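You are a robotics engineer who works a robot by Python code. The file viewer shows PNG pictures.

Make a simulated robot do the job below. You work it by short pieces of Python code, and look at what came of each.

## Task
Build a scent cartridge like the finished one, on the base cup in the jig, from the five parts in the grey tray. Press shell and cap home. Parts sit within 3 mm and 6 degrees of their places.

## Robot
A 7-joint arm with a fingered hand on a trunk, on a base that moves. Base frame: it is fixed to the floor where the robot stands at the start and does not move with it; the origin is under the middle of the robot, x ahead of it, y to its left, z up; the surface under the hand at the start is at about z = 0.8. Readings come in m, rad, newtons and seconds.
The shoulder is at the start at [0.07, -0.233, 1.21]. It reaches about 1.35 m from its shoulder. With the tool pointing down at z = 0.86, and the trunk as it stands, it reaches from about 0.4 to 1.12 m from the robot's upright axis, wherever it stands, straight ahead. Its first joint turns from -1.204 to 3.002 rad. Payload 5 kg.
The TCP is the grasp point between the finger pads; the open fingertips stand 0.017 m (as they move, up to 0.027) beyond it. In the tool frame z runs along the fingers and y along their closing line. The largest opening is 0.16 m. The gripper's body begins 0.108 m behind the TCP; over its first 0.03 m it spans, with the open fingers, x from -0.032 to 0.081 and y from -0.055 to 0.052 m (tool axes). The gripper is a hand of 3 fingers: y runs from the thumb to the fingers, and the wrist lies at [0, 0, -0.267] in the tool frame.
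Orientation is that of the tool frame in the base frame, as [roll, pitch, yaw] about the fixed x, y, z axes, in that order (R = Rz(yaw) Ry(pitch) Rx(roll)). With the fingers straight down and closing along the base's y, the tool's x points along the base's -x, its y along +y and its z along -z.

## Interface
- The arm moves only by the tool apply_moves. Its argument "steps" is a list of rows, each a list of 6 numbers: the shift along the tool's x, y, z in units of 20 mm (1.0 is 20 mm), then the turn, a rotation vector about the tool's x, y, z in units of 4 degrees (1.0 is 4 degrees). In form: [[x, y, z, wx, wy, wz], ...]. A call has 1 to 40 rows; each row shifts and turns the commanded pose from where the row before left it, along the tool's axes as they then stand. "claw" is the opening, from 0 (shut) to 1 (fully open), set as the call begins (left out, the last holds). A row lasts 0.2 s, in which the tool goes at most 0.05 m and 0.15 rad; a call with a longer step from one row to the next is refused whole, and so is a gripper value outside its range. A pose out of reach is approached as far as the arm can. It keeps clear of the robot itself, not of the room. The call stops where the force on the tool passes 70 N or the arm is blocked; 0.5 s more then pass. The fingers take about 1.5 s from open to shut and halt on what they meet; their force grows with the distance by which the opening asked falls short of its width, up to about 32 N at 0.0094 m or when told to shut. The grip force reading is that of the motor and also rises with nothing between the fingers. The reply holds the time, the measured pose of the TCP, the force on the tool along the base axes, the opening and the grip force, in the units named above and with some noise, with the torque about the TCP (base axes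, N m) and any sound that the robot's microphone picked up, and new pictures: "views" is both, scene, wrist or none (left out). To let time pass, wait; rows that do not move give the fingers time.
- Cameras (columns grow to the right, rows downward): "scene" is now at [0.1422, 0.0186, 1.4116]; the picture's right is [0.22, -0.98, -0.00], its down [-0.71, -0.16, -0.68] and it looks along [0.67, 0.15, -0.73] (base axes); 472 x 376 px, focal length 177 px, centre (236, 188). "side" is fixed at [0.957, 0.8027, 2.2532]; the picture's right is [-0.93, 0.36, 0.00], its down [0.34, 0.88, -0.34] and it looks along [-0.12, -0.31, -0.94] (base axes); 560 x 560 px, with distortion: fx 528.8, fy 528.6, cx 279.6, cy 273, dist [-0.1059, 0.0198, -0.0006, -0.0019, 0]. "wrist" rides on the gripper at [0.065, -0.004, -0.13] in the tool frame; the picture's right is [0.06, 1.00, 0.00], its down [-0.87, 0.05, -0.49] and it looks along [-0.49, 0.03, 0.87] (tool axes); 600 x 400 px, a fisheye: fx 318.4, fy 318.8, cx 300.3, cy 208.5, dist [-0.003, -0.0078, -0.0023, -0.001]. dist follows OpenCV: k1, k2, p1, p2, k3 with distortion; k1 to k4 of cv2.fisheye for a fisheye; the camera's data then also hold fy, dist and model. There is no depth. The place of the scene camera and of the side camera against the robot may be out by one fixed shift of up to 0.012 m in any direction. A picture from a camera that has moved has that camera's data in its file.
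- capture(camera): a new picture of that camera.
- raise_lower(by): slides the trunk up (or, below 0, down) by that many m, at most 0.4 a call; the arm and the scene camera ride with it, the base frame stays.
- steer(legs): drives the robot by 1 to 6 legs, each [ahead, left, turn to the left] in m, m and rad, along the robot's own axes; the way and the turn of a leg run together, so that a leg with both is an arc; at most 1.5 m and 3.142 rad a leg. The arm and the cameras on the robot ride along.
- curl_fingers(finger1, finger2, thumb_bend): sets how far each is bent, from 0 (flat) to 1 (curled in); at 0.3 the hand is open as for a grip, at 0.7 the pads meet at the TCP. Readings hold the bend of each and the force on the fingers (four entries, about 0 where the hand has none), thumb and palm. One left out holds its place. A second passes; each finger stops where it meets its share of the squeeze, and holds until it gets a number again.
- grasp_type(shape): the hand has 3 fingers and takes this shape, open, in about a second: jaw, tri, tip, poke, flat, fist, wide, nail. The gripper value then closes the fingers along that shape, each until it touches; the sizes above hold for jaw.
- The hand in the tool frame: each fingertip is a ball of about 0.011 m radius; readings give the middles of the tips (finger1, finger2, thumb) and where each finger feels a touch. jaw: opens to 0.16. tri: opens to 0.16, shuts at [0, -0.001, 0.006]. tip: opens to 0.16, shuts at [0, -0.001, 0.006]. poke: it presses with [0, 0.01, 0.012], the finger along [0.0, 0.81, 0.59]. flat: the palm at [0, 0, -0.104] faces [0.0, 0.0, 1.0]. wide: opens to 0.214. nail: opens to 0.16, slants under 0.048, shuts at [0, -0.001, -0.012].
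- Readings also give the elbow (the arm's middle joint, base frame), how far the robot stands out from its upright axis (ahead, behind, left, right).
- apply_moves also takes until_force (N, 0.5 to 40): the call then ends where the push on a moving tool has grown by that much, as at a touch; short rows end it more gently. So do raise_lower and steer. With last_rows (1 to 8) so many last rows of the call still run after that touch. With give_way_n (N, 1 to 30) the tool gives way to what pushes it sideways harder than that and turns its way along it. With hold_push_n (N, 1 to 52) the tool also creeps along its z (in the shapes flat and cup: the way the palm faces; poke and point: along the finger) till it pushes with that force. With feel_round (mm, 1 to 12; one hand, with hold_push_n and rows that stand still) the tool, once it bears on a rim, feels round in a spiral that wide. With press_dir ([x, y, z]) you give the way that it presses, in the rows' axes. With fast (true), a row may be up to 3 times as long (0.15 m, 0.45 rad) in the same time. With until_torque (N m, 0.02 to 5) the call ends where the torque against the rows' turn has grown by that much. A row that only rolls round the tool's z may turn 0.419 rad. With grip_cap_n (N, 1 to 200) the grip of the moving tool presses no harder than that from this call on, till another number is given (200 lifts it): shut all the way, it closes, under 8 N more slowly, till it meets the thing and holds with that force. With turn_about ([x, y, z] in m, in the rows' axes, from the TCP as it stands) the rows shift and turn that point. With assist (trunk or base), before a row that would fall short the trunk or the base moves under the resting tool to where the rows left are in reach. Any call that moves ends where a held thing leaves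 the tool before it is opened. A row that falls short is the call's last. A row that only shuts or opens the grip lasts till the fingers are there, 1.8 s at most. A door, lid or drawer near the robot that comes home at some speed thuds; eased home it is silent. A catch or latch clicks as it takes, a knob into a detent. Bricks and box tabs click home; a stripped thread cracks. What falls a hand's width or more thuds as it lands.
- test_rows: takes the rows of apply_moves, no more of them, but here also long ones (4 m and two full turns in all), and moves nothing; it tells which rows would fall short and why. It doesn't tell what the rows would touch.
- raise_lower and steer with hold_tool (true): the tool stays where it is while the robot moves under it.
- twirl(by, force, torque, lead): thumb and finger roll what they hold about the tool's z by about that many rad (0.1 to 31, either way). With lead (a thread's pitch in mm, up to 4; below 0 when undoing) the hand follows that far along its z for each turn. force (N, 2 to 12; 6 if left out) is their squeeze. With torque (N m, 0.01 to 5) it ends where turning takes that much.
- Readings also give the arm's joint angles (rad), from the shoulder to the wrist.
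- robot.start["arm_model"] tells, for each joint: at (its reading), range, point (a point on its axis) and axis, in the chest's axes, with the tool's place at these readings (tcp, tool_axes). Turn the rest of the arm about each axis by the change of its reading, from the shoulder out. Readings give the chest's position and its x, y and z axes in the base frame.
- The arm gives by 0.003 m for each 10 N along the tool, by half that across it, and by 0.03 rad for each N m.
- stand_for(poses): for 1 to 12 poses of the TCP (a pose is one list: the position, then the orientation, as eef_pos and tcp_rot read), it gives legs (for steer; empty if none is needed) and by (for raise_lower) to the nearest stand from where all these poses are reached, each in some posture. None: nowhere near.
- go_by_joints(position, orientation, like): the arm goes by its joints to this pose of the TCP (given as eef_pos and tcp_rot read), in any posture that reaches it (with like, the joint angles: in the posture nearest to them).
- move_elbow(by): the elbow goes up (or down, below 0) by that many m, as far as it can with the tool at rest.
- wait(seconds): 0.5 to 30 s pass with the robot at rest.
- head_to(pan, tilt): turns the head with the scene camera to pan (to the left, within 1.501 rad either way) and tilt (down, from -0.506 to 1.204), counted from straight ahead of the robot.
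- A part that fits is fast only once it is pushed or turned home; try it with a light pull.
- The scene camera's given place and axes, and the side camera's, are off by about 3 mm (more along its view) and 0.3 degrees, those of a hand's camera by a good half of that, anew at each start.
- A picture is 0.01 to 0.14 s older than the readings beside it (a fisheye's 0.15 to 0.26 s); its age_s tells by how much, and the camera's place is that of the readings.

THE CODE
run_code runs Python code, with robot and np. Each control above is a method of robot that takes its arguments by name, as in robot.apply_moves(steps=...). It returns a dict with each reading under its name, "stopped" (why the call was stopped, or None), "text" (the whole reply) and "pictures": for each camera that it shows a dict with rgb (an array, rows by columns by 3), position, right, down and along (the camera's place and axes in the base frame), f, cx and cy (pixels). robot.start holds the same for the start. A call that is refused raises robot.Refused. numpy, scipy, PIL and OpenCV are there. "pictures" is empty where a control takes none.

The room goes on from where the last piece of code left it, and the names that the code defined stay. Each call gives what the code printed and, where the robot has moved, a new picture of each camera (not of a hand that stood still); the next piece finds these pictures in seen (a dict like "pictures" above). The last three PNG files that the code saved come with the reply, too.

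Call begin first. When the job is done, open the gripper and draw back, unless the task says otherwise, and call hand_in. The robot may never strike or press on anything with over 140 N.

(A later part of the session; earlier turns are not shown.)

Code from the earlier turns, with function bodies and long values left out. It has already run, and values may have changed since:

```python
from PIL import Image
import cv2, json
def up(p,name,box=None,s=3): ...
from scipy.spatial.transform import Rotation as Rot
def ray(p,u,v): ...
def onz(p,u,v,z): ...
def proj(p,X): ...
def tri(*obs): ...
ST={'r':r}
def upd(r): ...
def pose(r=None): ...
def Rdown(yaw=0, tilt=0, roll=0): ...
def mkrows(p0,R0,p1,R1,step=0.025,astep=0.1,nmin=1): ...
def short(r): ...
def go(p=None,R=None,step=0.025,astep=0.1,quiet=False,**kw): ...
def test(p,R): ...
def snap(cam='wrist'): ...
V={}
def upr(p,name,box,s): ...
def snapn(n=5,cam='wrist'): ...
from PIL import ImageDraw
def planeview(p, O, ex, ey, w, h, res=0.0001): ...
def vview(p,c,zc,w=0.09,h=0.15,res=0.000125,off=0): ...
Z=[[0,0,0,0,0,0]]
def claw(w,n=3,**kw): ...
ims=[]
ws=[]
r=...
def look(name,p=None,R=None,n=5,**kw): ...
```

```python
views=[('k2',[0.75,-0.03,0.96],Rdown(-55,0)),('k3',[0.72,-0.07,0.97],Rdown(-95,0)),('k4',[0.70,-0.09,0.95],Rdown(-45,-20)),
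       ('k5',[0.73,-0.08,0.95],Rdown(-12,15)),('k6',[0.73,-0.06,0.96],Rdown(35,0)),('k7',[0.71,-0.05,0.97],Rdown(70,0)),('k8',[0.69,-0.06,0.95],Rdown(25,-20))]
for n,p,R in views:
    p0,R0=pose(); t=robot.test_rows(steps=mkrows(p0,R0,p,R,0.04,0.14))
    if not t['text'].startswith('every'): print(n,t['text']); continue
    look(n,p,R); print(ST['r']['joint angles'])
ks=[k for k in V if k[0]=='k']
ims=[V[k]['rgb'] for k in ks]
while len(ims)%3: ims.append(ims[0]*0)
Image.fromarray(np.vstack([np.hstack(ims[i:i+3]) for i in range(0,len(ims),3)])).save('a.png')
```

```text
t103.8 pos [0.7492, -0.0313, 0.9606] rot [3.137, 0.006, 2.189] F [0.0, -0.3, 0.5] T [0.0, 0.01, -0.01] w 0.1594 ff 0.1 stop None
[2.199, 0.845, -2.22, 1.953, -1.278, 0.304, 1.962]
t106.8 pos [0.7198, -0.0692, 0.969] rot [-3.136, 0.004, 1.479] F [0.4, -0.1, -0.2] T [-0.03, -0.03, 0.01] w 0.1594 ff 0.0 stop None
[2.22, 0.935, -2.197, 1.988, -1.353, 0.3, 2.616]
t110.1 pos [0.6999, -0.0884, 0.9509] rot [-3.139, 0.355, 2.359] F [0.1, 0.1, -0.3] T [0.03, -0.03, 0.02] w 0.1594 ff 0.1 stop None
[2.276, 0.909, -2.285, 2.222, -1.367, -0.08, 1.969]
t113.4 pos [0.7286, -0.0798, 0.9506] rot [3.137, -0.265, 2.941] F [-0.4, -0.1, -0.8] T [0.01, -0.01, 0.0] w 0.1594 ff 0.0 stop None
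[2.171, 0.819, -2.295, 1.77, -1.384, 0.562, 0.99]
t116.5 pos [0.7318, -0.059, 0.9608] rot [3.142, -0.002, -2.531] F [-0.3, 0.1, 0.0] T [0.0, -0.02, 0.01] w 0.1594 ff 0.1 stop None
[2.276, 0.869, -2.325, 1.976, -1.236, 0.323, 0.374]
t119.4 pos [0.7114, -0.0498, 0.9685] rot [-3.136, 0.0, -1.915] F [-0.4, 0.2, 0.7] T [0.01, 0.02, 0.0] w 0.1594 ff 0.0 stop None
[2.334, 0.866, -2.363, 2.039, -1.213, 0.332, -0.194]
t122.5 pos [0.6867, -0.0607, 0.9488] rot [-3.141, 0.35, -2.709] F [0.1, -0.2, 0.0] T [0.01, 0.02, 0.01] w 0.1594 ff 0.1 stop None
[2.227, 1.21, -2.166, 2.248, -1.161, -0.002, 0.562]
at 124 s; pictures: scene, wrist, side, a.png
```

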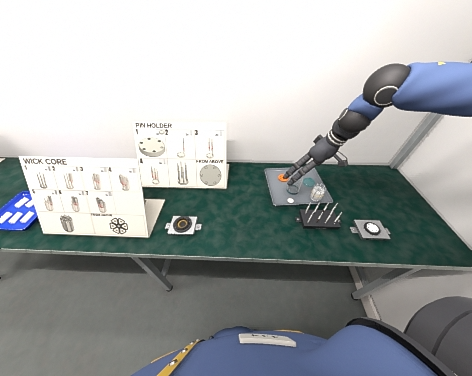

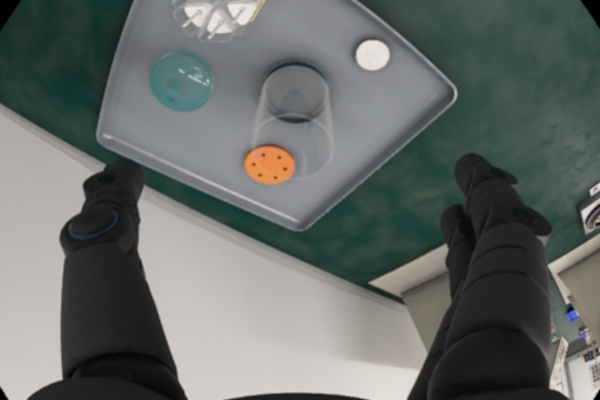

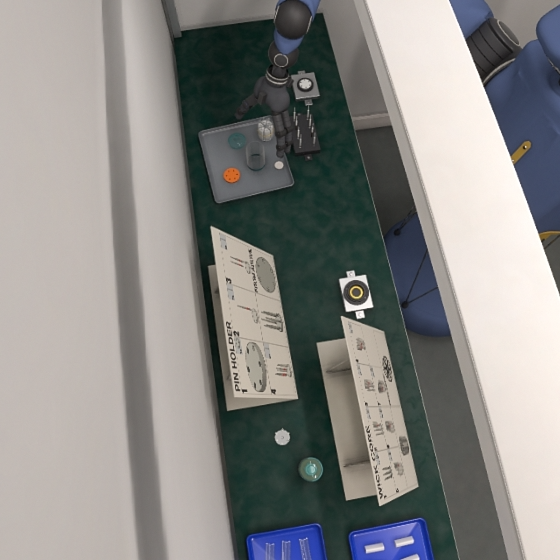

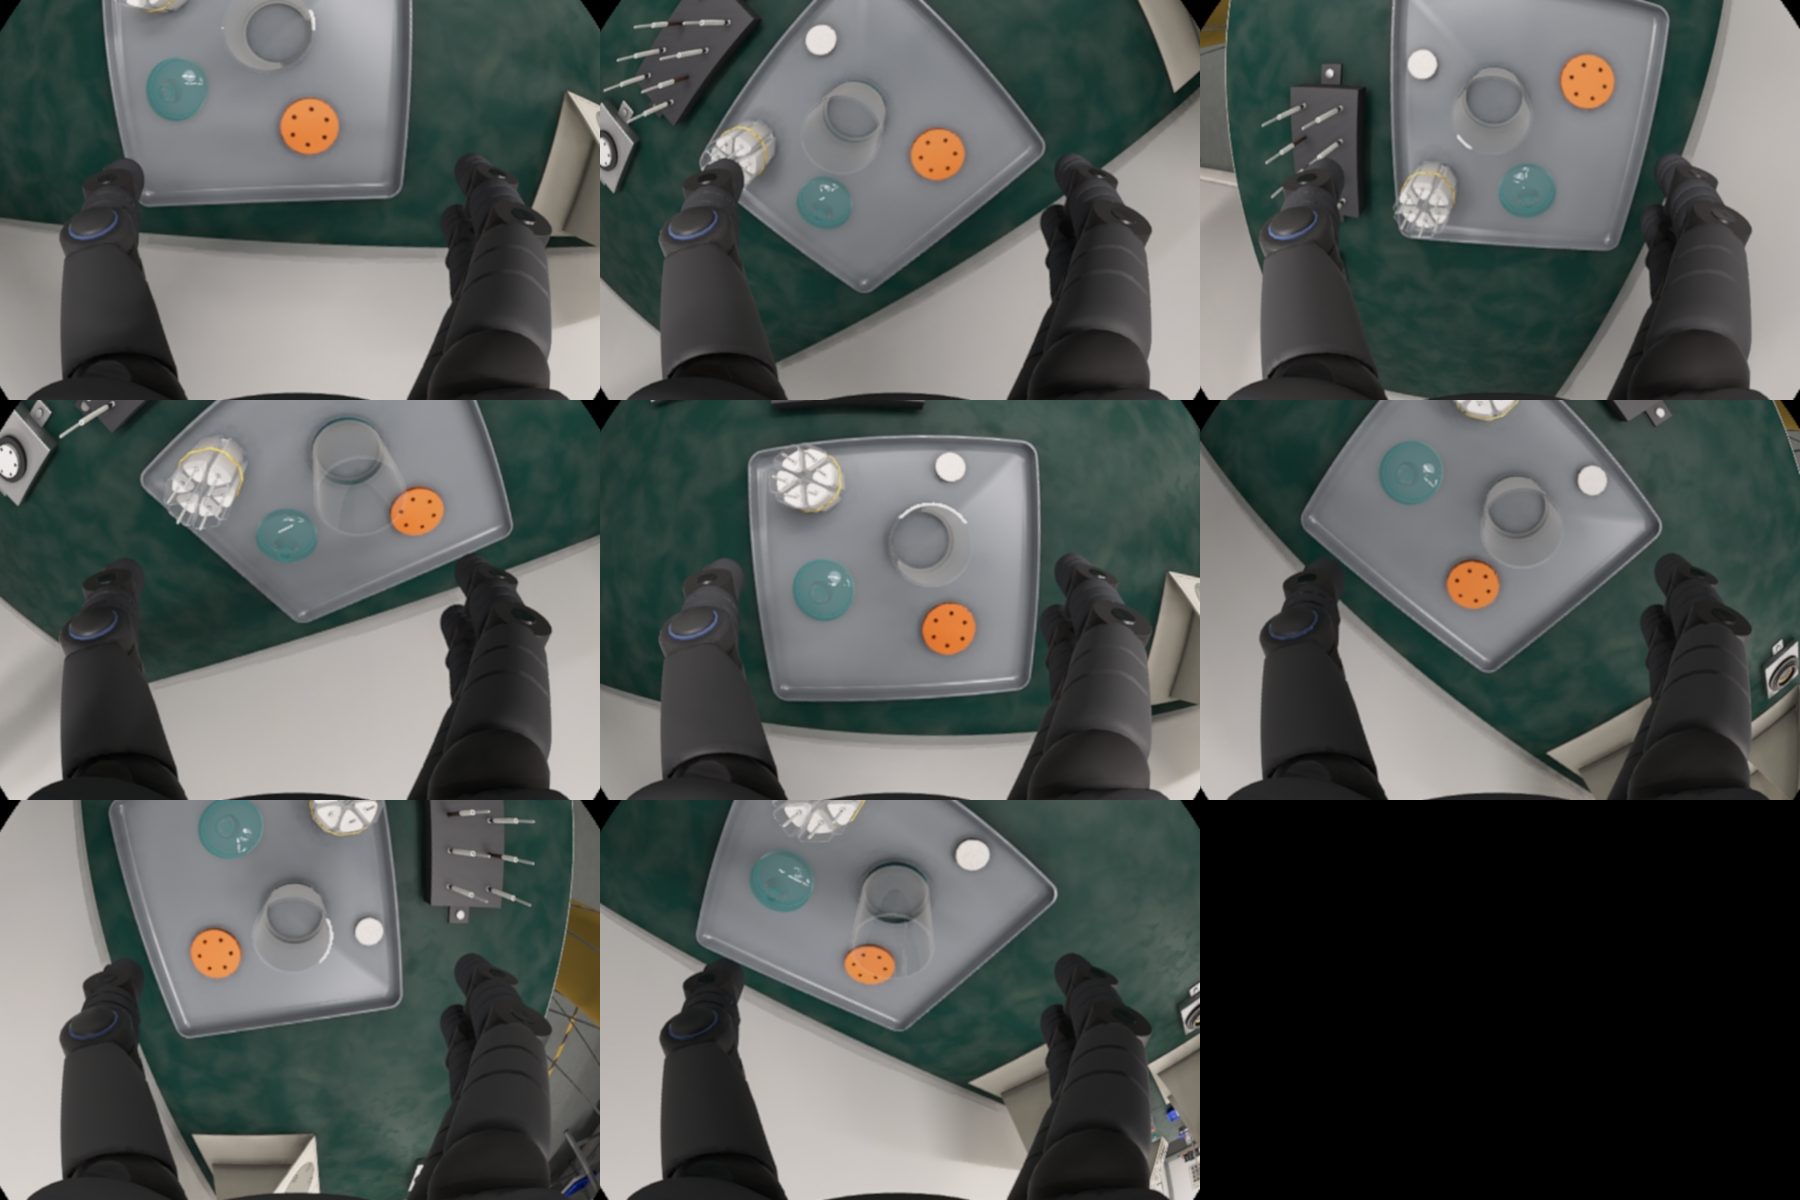

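```python
from scipy import ndimage as ndi
from scipy.optimize import least_squares
def holes(p):
    im=p['rgb'].astype(float); m=(im[...,0]-im[...,2]>70)&(im[...,0]>150)
    lab,n=ndi.label(m); k=np.argmax(ndi.sum(m,lab,range(1,n+1)))+1
    m=ndi.binary_fill_holes(lab==k); mi=ndi.binary_erosion(m,iterations=3)
    R_=im[...,0]; bg=ndi.grey_closing(R_,size=(11,11)); d=(bg-R_)*mi
    lab,n=ndi.label(d>0.3*d.max()); out=[]
    for i in range(1,n+1):
        mm=ndi.binary_dilation(lab==i,iterations=1); w=np.clip(d-8,0,None)*mm
        y,x=ndi.center_of_mass(w); out.append((w.sum(),x,y))
    out=sorted(out,reverse=True)[:6]
    return np.array([[x,y] for _,x,y in out])
def padc(p,guess):
    im=p['rgb'].astype(float).mean(2); u,v=proj(p,guess)[0]
    if not(15<u<585 and 15<v<385): return None
    u,v=int(u),int(v); top=np.median(im[v-3:v+4,u-3:u+4]); 
    lab,n=ndi.label(im>top-45); m=lab==lab[v,u]
    y,x=ndi.center_of_mass(m); return np.array([x,y]) if m.sum()<1500 else None
obs={}
for k in ks:
    h=holes(V[k]); X=np.array([onz(V[k],u,v,0.811) for u,v in h]); c=X.mean(0)
    a=np.degrees(np.arctan2(X[:,1]-c[1],X[:,0]-c[0])); o=np.argsort((a+45)%360)
    pc=padc(V[k],[0.6443,-0.0147,0.812])
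    obs[k]=(h[o],pc); print(k,c,a[o].round(1),np.linalg.norm(X-c,axis=1).mean().round(4),None if pc is None else onz(V[k],*pc,0.811))
    # mount as given
    pp,RR=V[k]['tcp']; print('   mount',RR.T@(V[k]['position']-pp),RR.T@V[k]['along'],RR.T@V[k]['right'])
```

```text
k1 [ 0.8004 -0.0396  0.811 ] [ -13.4   47.   106.6  166.5 -132.5  -73.1] 0.0162 None
   mount [ 0.0659 -0.004  -0.1295] [-0.4927  0.0273  0.8698] [0.0609 0.9981 0.0032]
k2 [ 0.7973 -0.0394  0.811 ] [ -13.3   46.8  106.4  167.3 -133.1  -73.4] 0.0161 [ 0.6489 -0.0193  0.811 ]
   mount [ 0.0651 -0.0056 -0.1289] [-0.4903  0.0294  0.8711] [0.0603 0.9982 0.0003]
k3 [ 0.7979 -0.0373  0.811 ] [ -13.    46.8  107.4  166.8 -133.   -73.4] 0.0162 [ 0.6492 -0.0175  0.811 ]
   mount [ 0.0662 -0.0044 -0.1306] [-0.4914  0.0305  0.8705] [0.0626 0.998  0.0005]
k4 [ 0.7989 -0.0388  0.811 ] [ -12.9   47.   106.6  167.  -133.   -73.3] 0.0162 None
   mount [ 0.0651 -0.0041 -0.131 ] [-0.4904  0.0322  0.8708] [ 0.064   0.998  -0.0008]
k5 [ 0.7993 -0.0409  0.811 ] [ -12.8   47.1  107.1  167.2 -133.2  -72.7] 0.0161 [ 0.6513 -0.0211  0.811 ]
   mount [ 0.0632 -0.0043 -0.1297] [-0.4899  0.0315  0.8712] [ 0.063   0.998  -0.0006]
k6 [ 0.7999 -0.0405  0.811 ] [ -12.6   47.4  108.2  166.9 -132.7  -73.1] 0.0162 [ 0.6509 -0.0209  0.811 ]
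   mount [ 0.0674 -0.0054 -0.1294] [-0.4929  0.0325  0.8695] [ 0.0652  0.9979 -0.0004]
k7 [ 0.8026 -0.0392  0.811 ] [ -12.9   47.   106.7  167.  -133.1  -72.9] 0.0162 [ 0.6538 -0.0195  0.811 ]
   mount [ 0.0658 -0.0043 -0.13  ] [-0.4919  0.0306  0.8702] [0.063  0.998  0.0006]
k8 [ 0.7994 -0.0399  0.811 ] [ -13.1   47.7  107.2  167.6 -133.   -72.3] 0.016 [ 0.6512 -0.02    0.811 ]
   mount [ 0.0637 -0.0049 -0.1302] [-0.4911  0.0316  0.8705] [ 0.0624  0.998  -0.0011]
at 124 s; pictures: none, as the robot has not moved
```

```python
def camR(p): return np.stack([p['right'],p['down'],p['along']],1)
M0=np.mean([V[k]['tcp'][1].T@camR(V[k]) for k in ks],0); U,_,Vt=np.linalg.svd(M0); M0=U@Vt
m0=np.mean([V[k]['tcp'][1].T@(V[k]['position']-V[k]['tcp'][0]) for k in ks],0); print(m0,M0)
def corr(p,x,mode='cam'):
    q=dict(p)
    if mode=='cam': Rc=camR(p); o=np.array(p['position'])
    else: pp,RR=p['tcp']; Rc=RR@M0; o=pp+RR@m0
    o=o+Rc@x[:3]; Rc=Rc@Rot.from_rotvec(x[3:6]).as_matrix()
    q['position']=o; q['right'],q['down'],q['along']=Rc.T; return q
def hexpts(c,r,a): 
    t=a+np.arange(6)*np.pi/3; return np.array(c)+r*np.stack([np.cos(t),np.sin(t),0*t],1)
def res(x,mode,prior=1):
    out=[]
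    for k in ks:
        q=corr(V[k],x[:6],mode); h,pc=obs[k]
        out+=list(((proj(q,hexpts(x[6:9],x[9],x[10]))-h)*0.5).ravel())
        if pc is not None: out+=list(proj(q,x[11:14])[0]-pc)
    out+=list(x[:3]/0.002*0.3*prior)+list(x[3:6]/0.003*0.3*prior)
    return np.array(out)
x0=np.r_[np.zeros(6),0.799,-0.0395,0.811,0.016,np.radians(-13),0.651,-0.02,0.811]
for mode in ['cam','tcp']:
    s=least_squares(res,x0,args=(mode,),x_scale=0.001); print(mode,s.x,np.sqrt(np.mean(s.fun**2)))
    for k in ks:
        q=corr(V[k],s.x[:6],mode); print(k,(np.mean([onz(q,u,v,s.x[8]) for u,v in obs[k][0]],0)-s.x[6:9])*1000)
```

```text
[ 0.0653 -0.0046 -0.1299] [[ 0.0627 -0.8687 -0.4913]
 [ 0.998   0.0547  0.0307]
 [ 0.0002 -0.4923  0.8704]]
cam [ 0.0017 -0.0021  0.0001 -0.0072  0.0036 -0.0058  0.8002 -0.0374  0.8093
  0.0162 -0.2197  0.6505 -0.0186  0.8088] 0.32703547714195147
k1 [0.9164 0.0648 0.    ]
k2 [-0.6046 -0.6842  0.    ]
k3 [-0.029   0.2574  0.    ]
k4 [0.4342 0.367  0.    ]
k5 [-0.1267 -0.2922  0.    ]
k6 [-1.0673 -0.4307  0.    ]
k7 [0.6555 0.0534 0.    ]
k8 [-0.233   0.5806  0.    ]
tcp [ 0.0011 -0.0009 -0.0029 -0.004   0.0049 -0.0026  0.8016 -0.0372  0.8068
  0.0166 -0.2222  0.6491 -0.0177  0.8063] 0.36213555182487933
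k1 [ 0.0613  0.2162 -0.    ]
k2 [ 0.44   -0.6641 -0.    ]
k3 [-0.1313 -0.2206 -0.    ]
k4 [ 0.5212  0.2115 -0.    ]
k5 [-1.1396 -0.1459 -0.    ]
k6 [ 0.1017  0.7341 -0.    ]
k7 [ 1.2093 -0.1229 -0.    ]
k8 [-1.4252 -0.2648 -0.    ]
at 124 s; pictures: none, as the robot has not moved
```

```python
XC=np.array([0.0013,-0.0014,-0.0008,-0.005,0.004,-0.004])
def best(p):
    a=corr(p,XC,'cam'); b=corr(p,XC,'tcp'); q=dict(p)
    q['position']=(a['position']+b['position'])/2
    U,_,Vt=np.linalg.svd(camR(a)+camR(b)); q['right'],q['down'],q['along']=(U@Vt).T; return q
def res2(x):
    global XC
    XC=x[:6]; out=[]
    for k in ks:
        q=best(V[k]); h,pc=obs[k]
        out+=list(((proj(q,hexpts(x[6:9],x[9],x[10]))-h)*0.5).ravel())
        if pc is not None: out+=list(proj(q,x[11:14])[0]-pc)
    out+=list(x[:3]/0.0015*0.5)+list(x[3:6]/0.003*0.5)
    return np.array(out)
s=least_squares(res2,x0,x_scale=0.001); XC=s.x[:6].copy(); print(s.x,np.sqrt(np.mean(s.fun**2)))
for k in ks:
    q=best(V[k]); print(k,(np.mean([onz(q,u,v,s.x[8]) for u,v in obs[k][0]],0)-s.x[6:9])*1000)
print('core',tri((best(V['k5']),806-600,479-400),(best(V['k3']),1425-1200,204),(best(V['k4']),203,486-400)))
go([0.69,-0.12,0.99],Rdown(-12,0))
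look('r1',[0.705,-0.16,0.95],Rdown(-12,0)); 
look('r2',[0.64,-0.15,0.94],Rdown(-12,0))
up(np.hstack([V['r1']['rgb'][0:200,200:400],V['r2']['rgb'][50:250,200:400]]),'a.png',None,4.5)
```

```text
[ 0.0014 -0.0006 -0.001  -0.0022  0.0036 -0.0028  0.8009 -0.0375  0.8081
  0.0164 -0.2227  0.65   -0.0181  0.8079] 0.2858881900503076
k1 [0.5691 0.2373 0.    ]
k2 [-0.1729 -0.6198  0.    ]
k3 [-0.0921  0.0128  0.    ]
k4 [0.6543 0.2385 0.    ]
k5 [-0.72   -0.3398  0.    ]
k6 [-0.5083  0.1492  0.    ]
k7 [ 0.93   -0.0277  0.    ]
k8 [-0.9686  0.1546  0.    ]
core (array([ 0.6503, -0.1378,  0.8518]), [0.0004, 0.0006, 0.0003])
t125.6 pos [0.6916, -0.1211, 0.9921] rot [3.136, 0.005, 2.928] F [0.3, 0.7, 1.0] T [0.02, 0.0, -0.02] w 0.1594 ff 0.0 stop None
t126.7 pos [0.707, -0.1586, 0.9507] rot [-3.139, -0.005, 2.931] F [0.5, 0.2, 0.3] T [0.01, 0.0, -0.01] w 0.1594 ff 0.1 stop None
t128.7 pos [0.642, -0.149, 0.9419] rot [-3.141, 0.005, 2.928] F [-0.5, -0.7, 0.3] T [-0.01, 0.01, -0.01] w 0.1594 ff 0.0 stop None
at 130 s; pictures: scene, wrist, side, a.png
```

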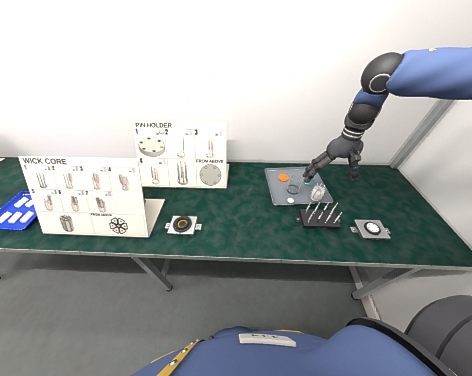

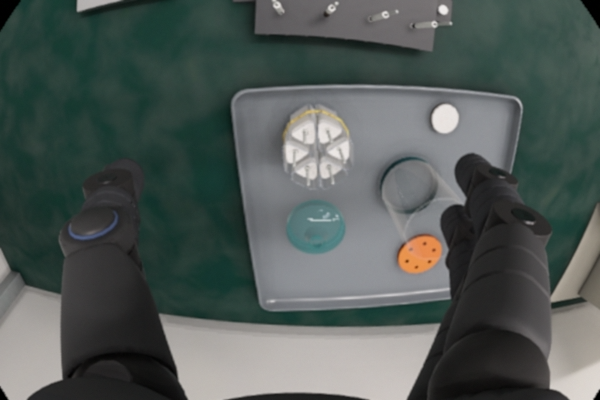

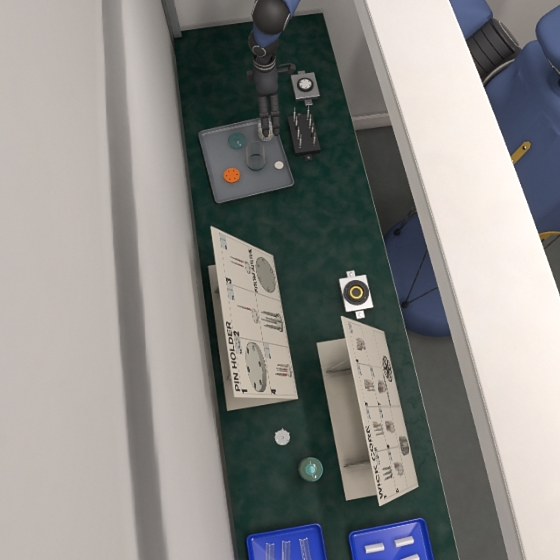

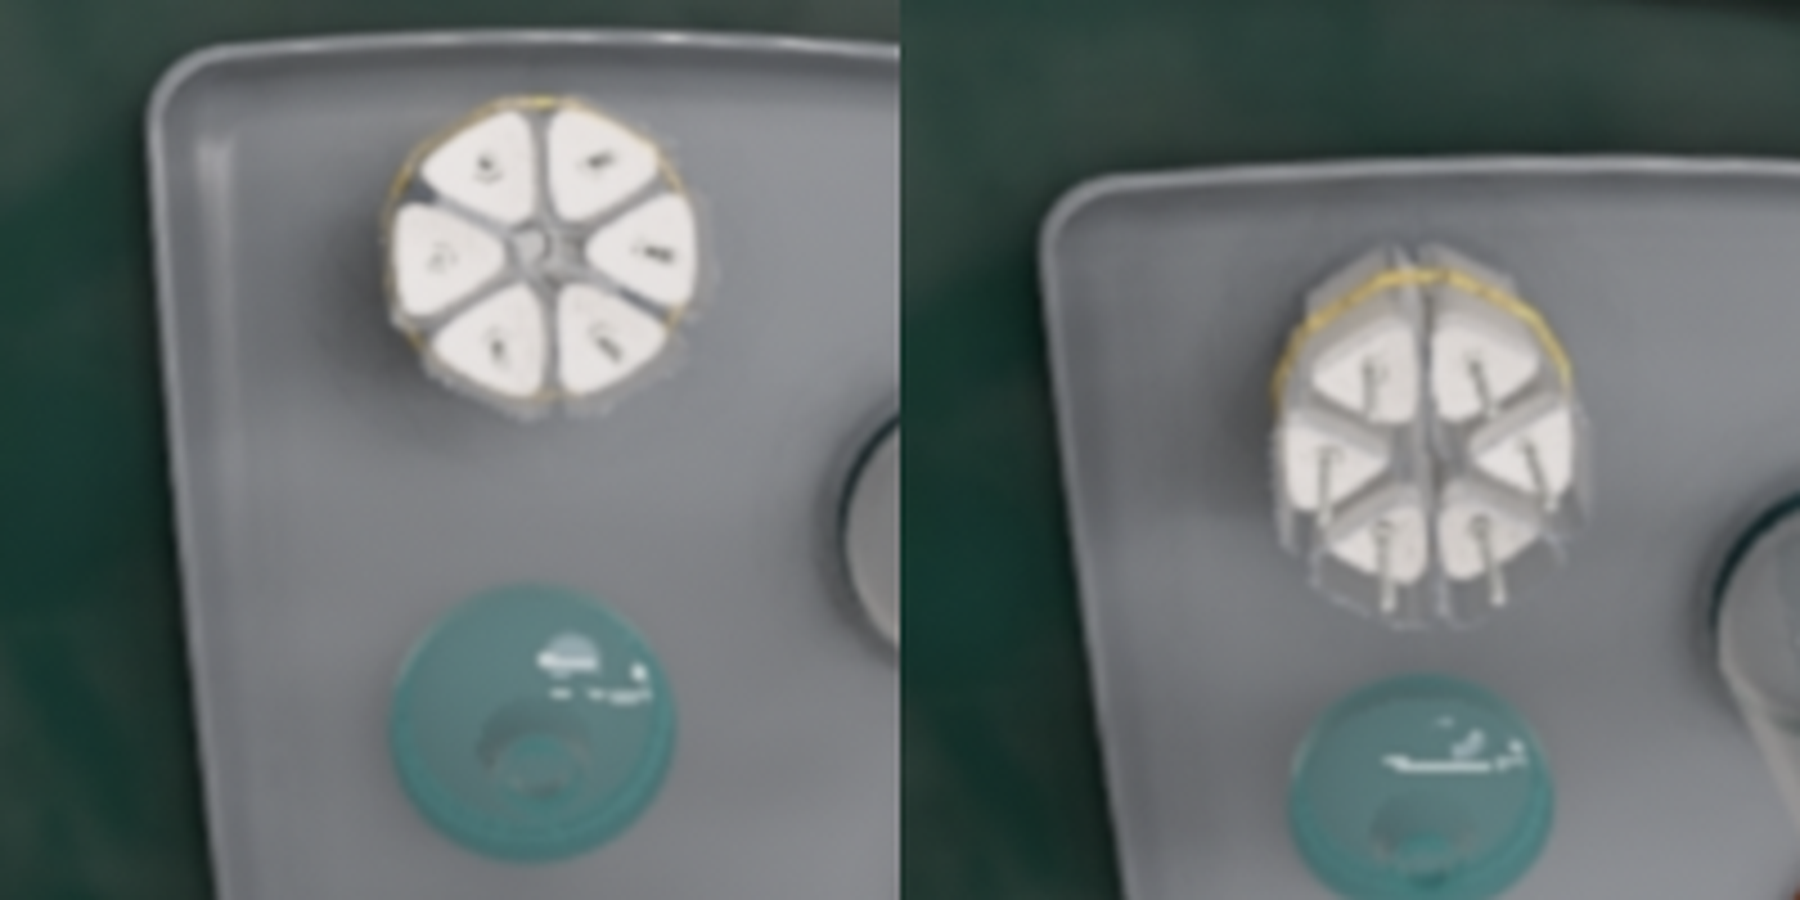

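```python
def px(L,x0,y0,s,ox=0,oy=0): return np.array([[x0+(a-ox)/s-0.5,y0+(b-oy)/s-0.5] for a,b in L])
b1=px([(487,170),(592,163),(648,252),(603,340),(497,342),(443,258)],200,0,4.5)
b2=px([(1370,368),(1472,365),(1527,447),(1480,525),(1384,528),(1328,452)],200,50,4.5,900)
t2=px([(1369,420),(1490,412),(1550,505),(1498,600),(1388,607),(1325,520)],200,50,4.5,900)
B1,B2=best(V['r1']),best(V['r2'])
Xs=np.array([tri((B1,*a),(B2,*b))[0] for a,b in zip(b1,b2)]); c=Xs.mean(0); print(Xs,c,np.linalg.norm(Xs-c,axis=1),np.degrees(np.arctan2(Xs[:,1]-c[1],Xs[:,0]-c[0])))
for X,t in zip(Xs,t2):
    o,d=ray(B2,*t); lam=((X-o)[:2]@d[:2])/(d[:2]@d[:2]); print((o+lam*d)[2].round(4),end=' ')
core=c.copy()
def hview(p,c,z,w=0.08,res=0.0002,circ=()):
    im=planeview(p,[c[0],c[1],z],[0,-1,0],[1,0,0],w,w,res); n=im.shape[0]
    im=Image.fromarray(im); D=ImageDraw.Draw(im)
    for r_ in circ: D.ellipse([n/2-r_/res,n/2-r_/res,n/2+r_/res,n/2+r_/res],outline='red')
    D.line([n/2-6,n/2,n/2+6,n/2],fill='red');D.line([n/2,n/2-6,n/2,n/2+6],fill='red')
    return np.array(im)
Image.fromarray(np.hstack([vview(best(V['t3']),[core[0]-0.006,core[1]+0.002],0.85,h=0.13),vview(best(V['k4']),core,0.85,h=0.13)])).save('a.png')
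capc=tri((B1,*px([(535,722)],200,0,4.5)[0]),(B2,*px([(1422,795)],200,50,4.5,900)[0]))[0]; print('cap',capc)
Image.fromarray(np.hstack([vview(best(V['k4']),capc,0.82,h=0.1),vview(best(V['k8']),capc,0.82,h=0.1)])).save('b.png')
```

```text
[[ 0.6357 -0.1441  0.8544]
 [ 0.6365 -0.1284  0.8575]
 [ 0.6512 -0.1214  0.8568]
 [ 0.6645 -0.1299  0.8545]
 [ 0.663  -0.1459  0.8538]
 [ 0.6486 -0.1526  0.8543]] [ 0.6499 -0.1371  0.8552] [0.0159 0.0161 0.0158 0.0163 0.0159 0.0156] [-153.7129  147.3291   85.3127   26.086   -33.9386  -94.7855]
0.8811 0.8823 0.8827 0.8835 0.8842 0.8836 cap [ 0.7437 -0.1474  0.8099]
at 130 s; pictures: a.png, b.png
```

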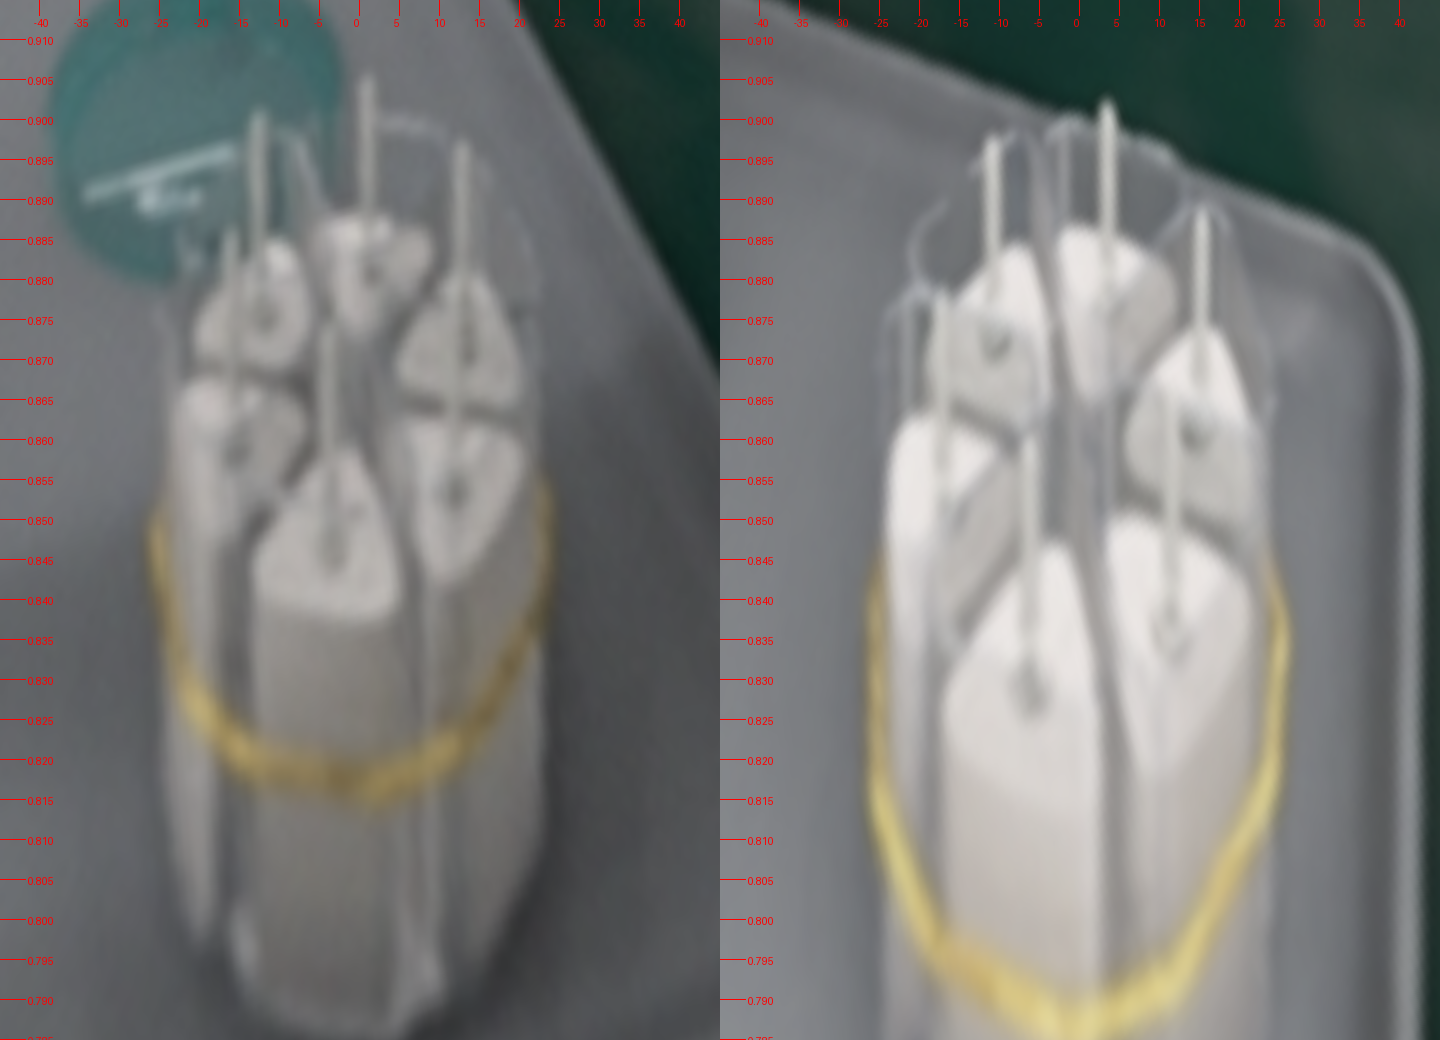

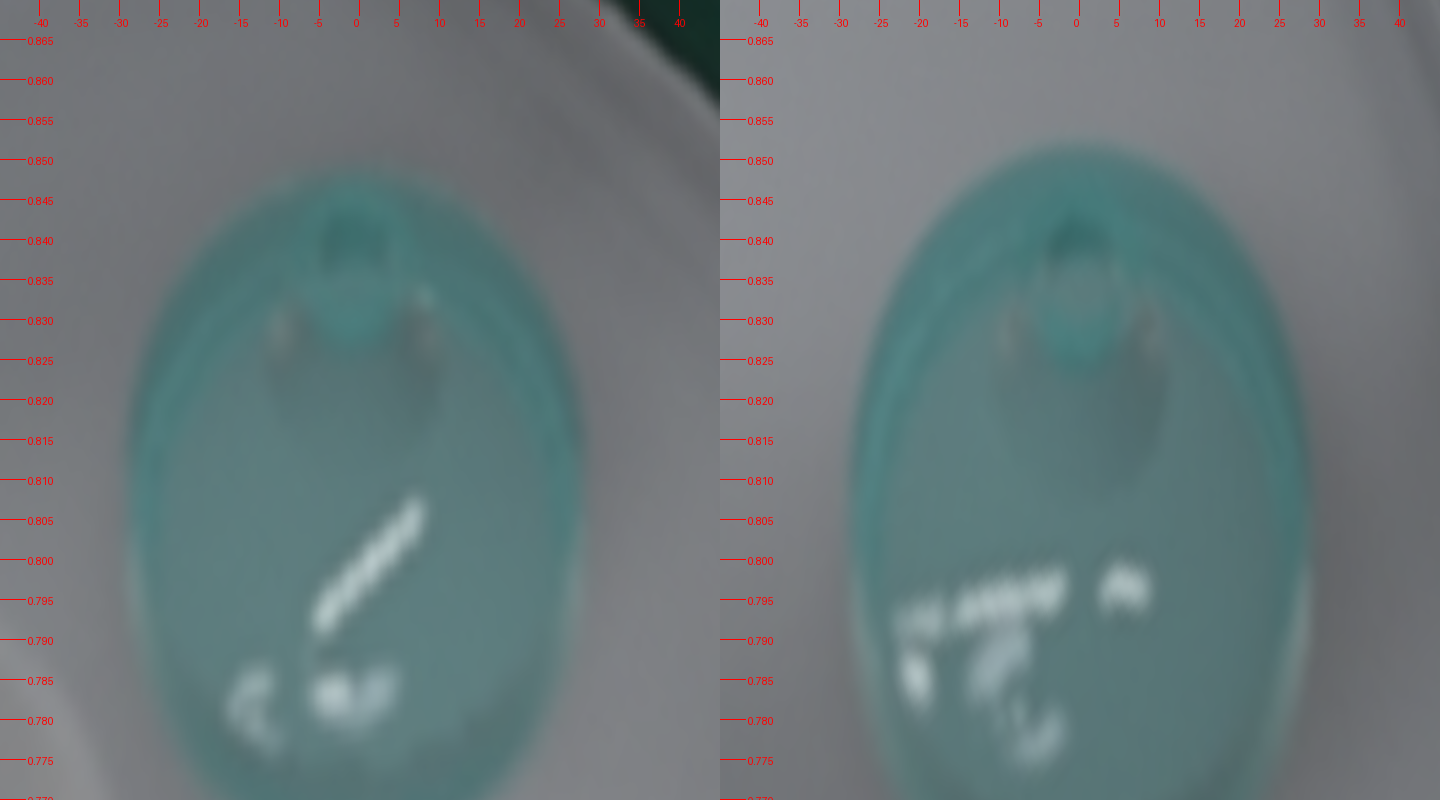

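```python
go([0.66,-0.10,1.02],Rdown(-12,0))
go([0.66,0.06,1.02],Rdown(-80,0))
p,R=[0.68,0.045,0.90],Rdown(-85,-52)
test(p,R); print('wrist',np.array(p)+R@[0,0,-0.267],'cam',np.array(p)+R@[0.065,0,-0.13])
```

```text
t131.0 pos [0.6577, -0.1017, 1.0218] rot [-3.141, 0.0, 2.93] F [0.0, -0.1, -0.5] T [0.02, 0.0, -0.02] w 0.1594 ff 0.1 stop None
t133.8 pos [0.6619, 0.0607, 1.0192] rot [-3.136, 0.002, 1.743] F [-1.0, -0.5, -0.2] T [0.02, -0.01, 0.02] w 0.1594 ff 0.1 stop None
would fall short: row 6, 7 (row 6: joint 5, 7 at its end (1 is at the shoulder); short by 0.017 m and 0.122 rad; the last pose is in reach with the trunk moved by -0.15 m; with assist the robot looks for a place from which the rows are in reach)
fingertips at the last pose, as now bent (base frame): [[0.769, 0.058, 0.885], [0.771, 0.039, 0.908], [0.589, 0.033, 0.896]]
wrist [0.6617 0.2546 1.0644] cam [0.6676 0.1869 0.9288]
at 134 s; pictures: scene, wrist, side
```

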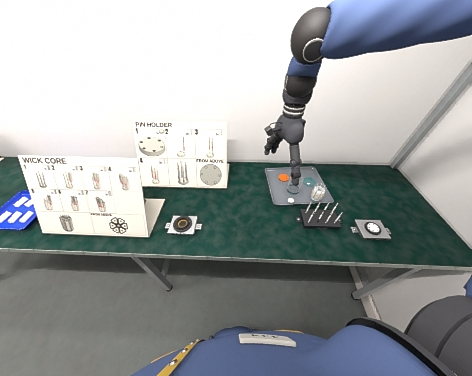

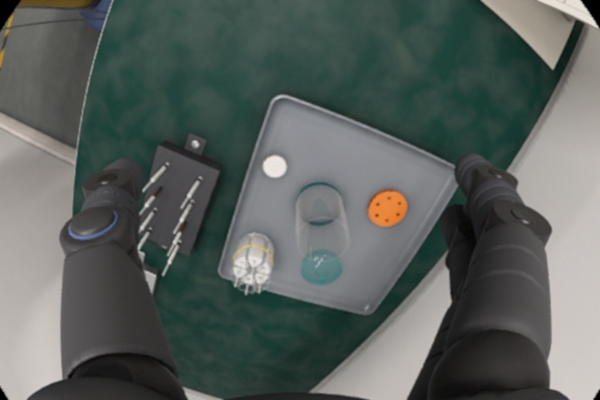

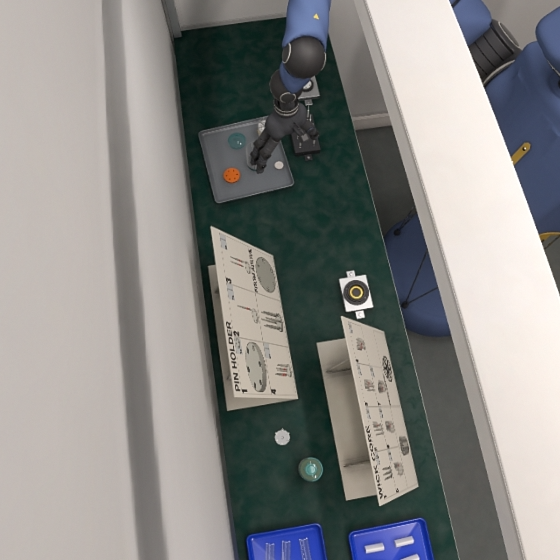

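```python
claw(0.11)
p,R=[0.655,0.035,0.90],Rdown(-68,-48)
test(p,R)
p0,R0=pose(); t=robot.test_rows(steps=mkrows(p0,R0,p,R,0.04,0.14))
if t['text'].startswith('every'):
    look('s1',p,R,step=0.02,astep=0.08)
    upr(V['s1'],'a.png',(130,0,430,200),6)
```

```text
would fall short: row 7 (row 7: joint 5, 7 at its end (1 is at the shoulder); short by 0.017 m and 0.122 rad; the last pose is in reach with the trunk moved by -0.1 m; with assist the robot looks for a place from which the rows are in reach)
fingertips at the last pose, as now bent (base frame): [[0.714, 0.064, 0.884], [0.721, 0.045, 0.906], [0.594, 0.007, 0.896]]
at 136 s; pictures: scene, wrist, side
```

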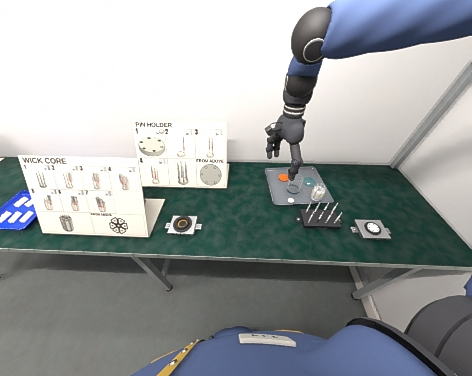

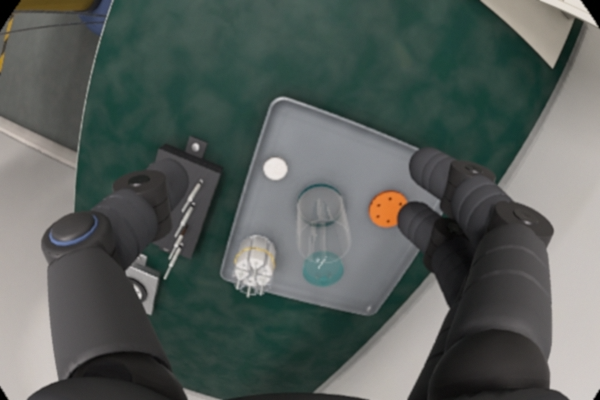

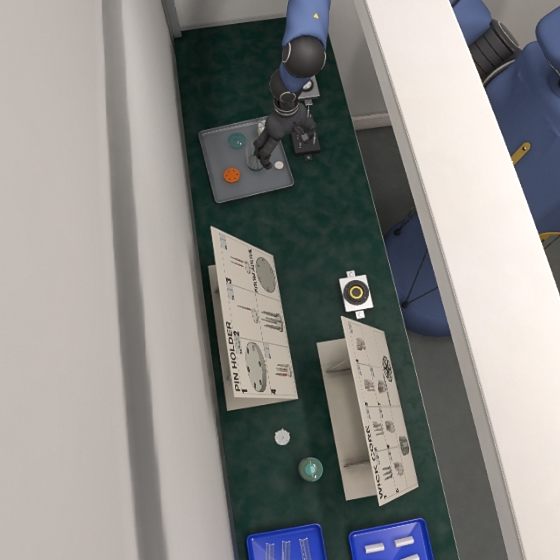

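```python
r=upd(robot.raise_lower(by=-0.13,hold_tool=True)); print(short(r),r['joint angles'],r['elbow'],r['stands out'])
p0,R0=pose(); t=robot.test_rows(steps=mkrows(p0,R0,p,R,0.04,0.14)); print(t['text'])
if t['text'].startswith('every'):
    look('s1',p,R,step=0.02,astep=0.08); print(ST['r']['joint angles'],ST['r']['elbow'])
    upr(V['s1'],'a.png',(130,0,430,200),6)
```

```text
t138.2 pos [0.6606, 0.0608, 1.0197] rot [-3.137, 0.001, 1.746] F [0.1, -0.1, -0.5] T [-0.01, 0.01, -0.01] w 0.1072 ff 0.1 stop None [2.457, 0.761, -2.073, 2.082, -1.415, 0.604, 2.59] [0.3885, -0.2801, 1.4012] [0.717, 0.28, 0.28, 0.697]
every row is in reach
fingertips at the last pose, as now bent (base frame): [[0.715, 0.064, 0.883], [0.723, 0.045, 0.906], [0.596, 0.007, 0.895]]
t140.8 pos [0.6555, 0.0344, 0.8985] rot [3.134, 0.84, 1.95] F [-0.6, -0.8, 1.2] T [-0.01, -0.03, 0.03] w 0.1073 ff 0.1 stop None
[2.459, 0.089, -2.487, 2.335, -1.323, 0.14, 2.95] [0.4868, 0.0579, 1.4974]
at 142 s; pictures: scene, wrist, side, a.png
```

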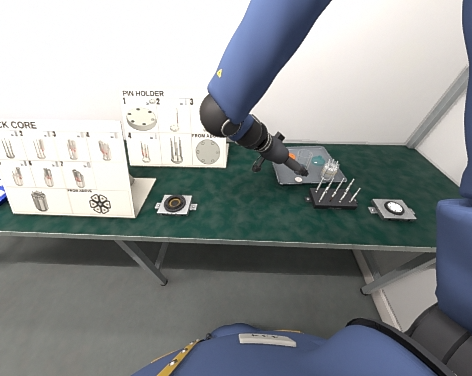

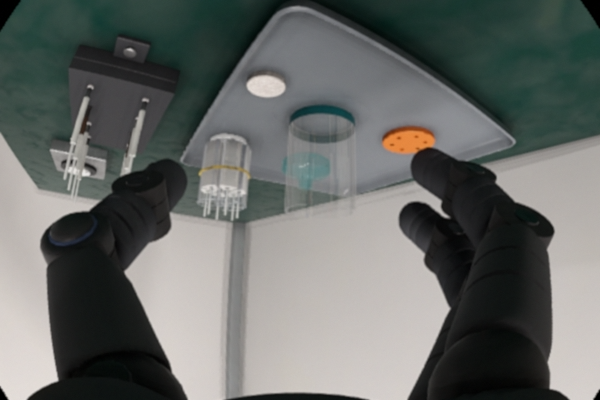

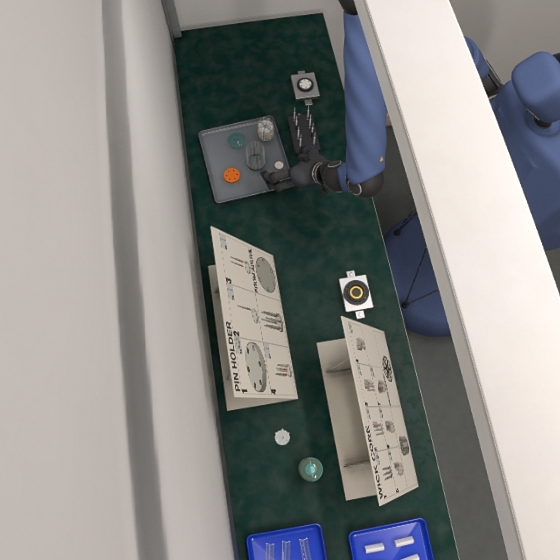

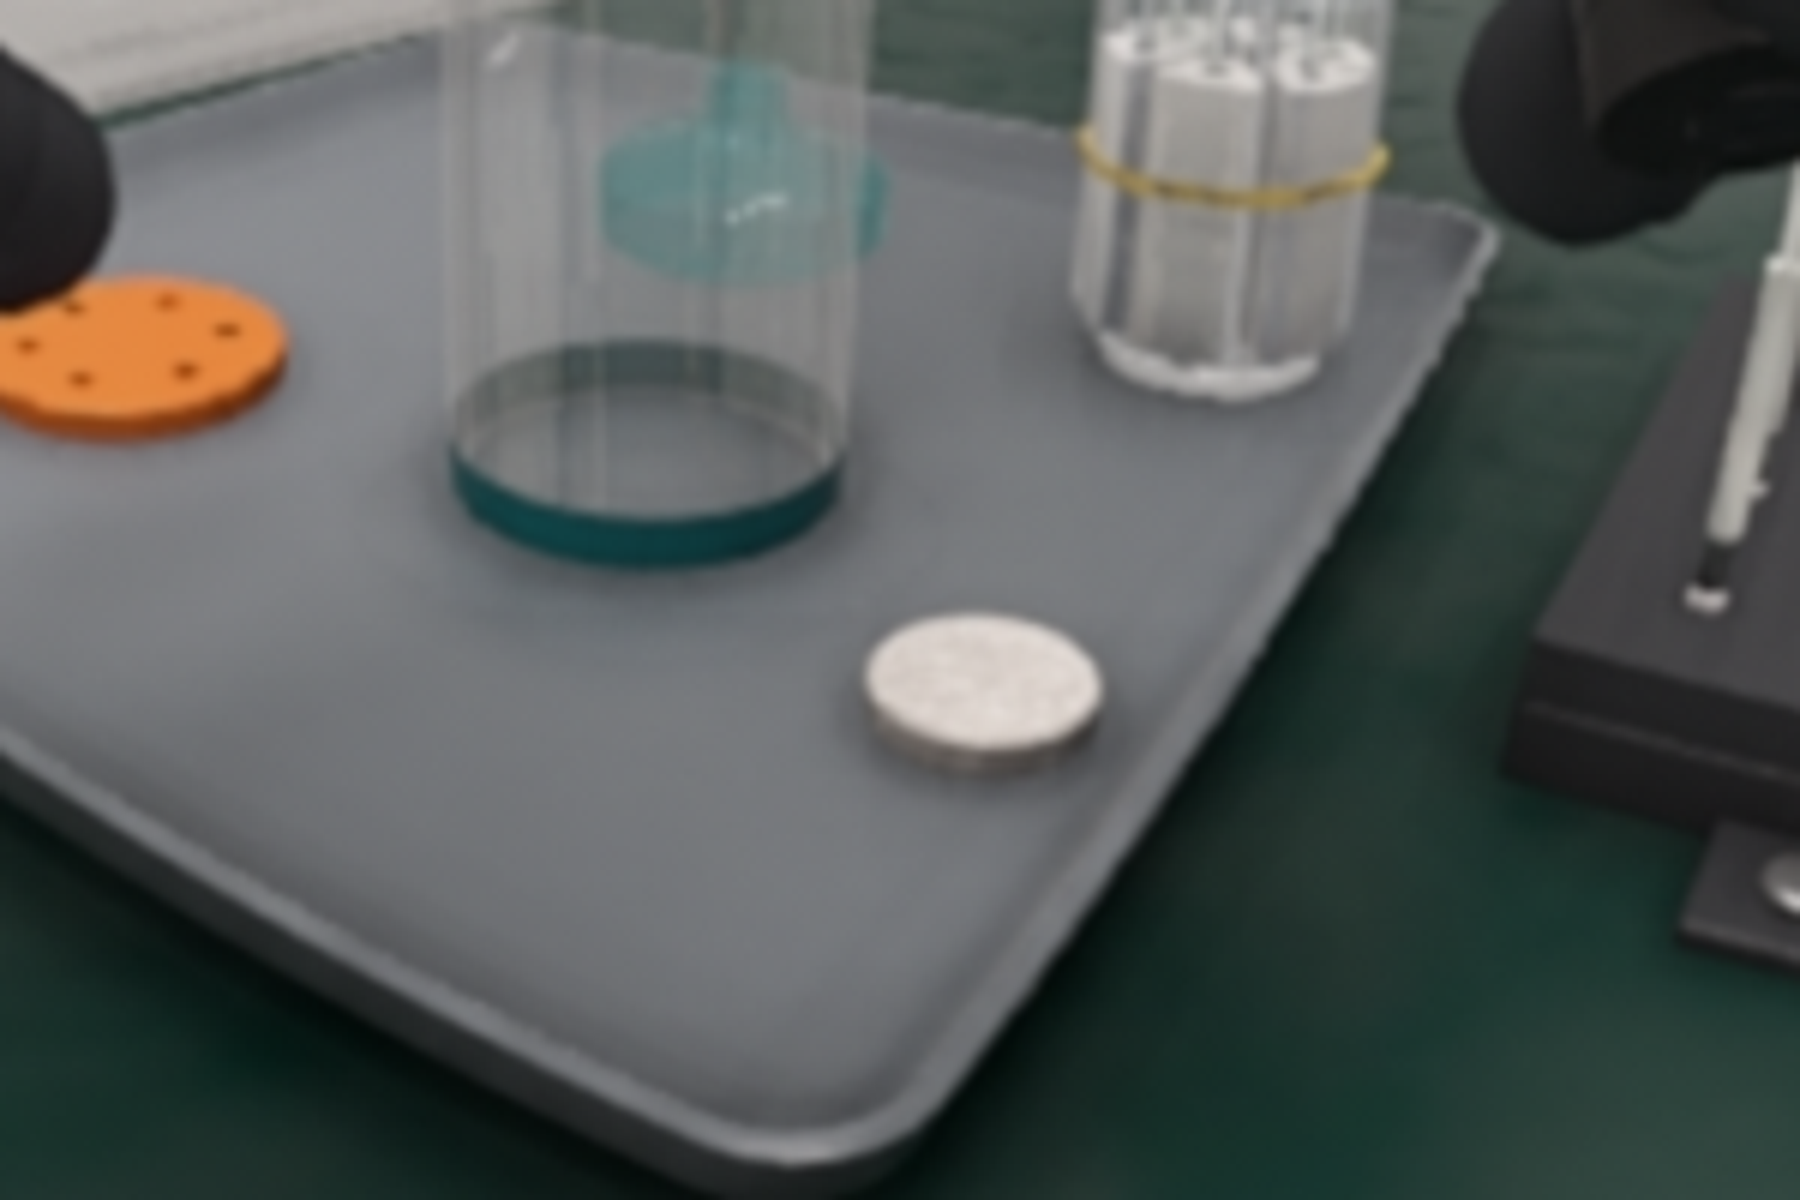

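```python
Bs=best(V['s1'])
shell=tri((best(V['k1']),100+715/4-.5,130/4-.5),(Bs,430-650/6-.5,200-470/6-.5))[0]; print('shell',shell)
pad=np.array([0.650,-0.0181,0.808]); disc=np.array([0.8009,-0.0375,0.808])
Image.fromarray(np.hstack([vview(Bs,core,0.845,w=0.075,h=0.12),vview(Bs,shell,0.845,w=0.075,h=0.12),vview(Bs,capc,0.845,w=0.075,h=0.12)])).save('a.png')
Image.fromarray(np.hstack([vview(Bs,pad,0.81,w=0.075,h=0.05),vview(Bs,disc,0.81,w=0.075,h=0.05)])).save('b.png')
```

```text
shell [ 0.7142 -0.0518  0.8047]
at 142 s; pictures: a.png, b.png
```

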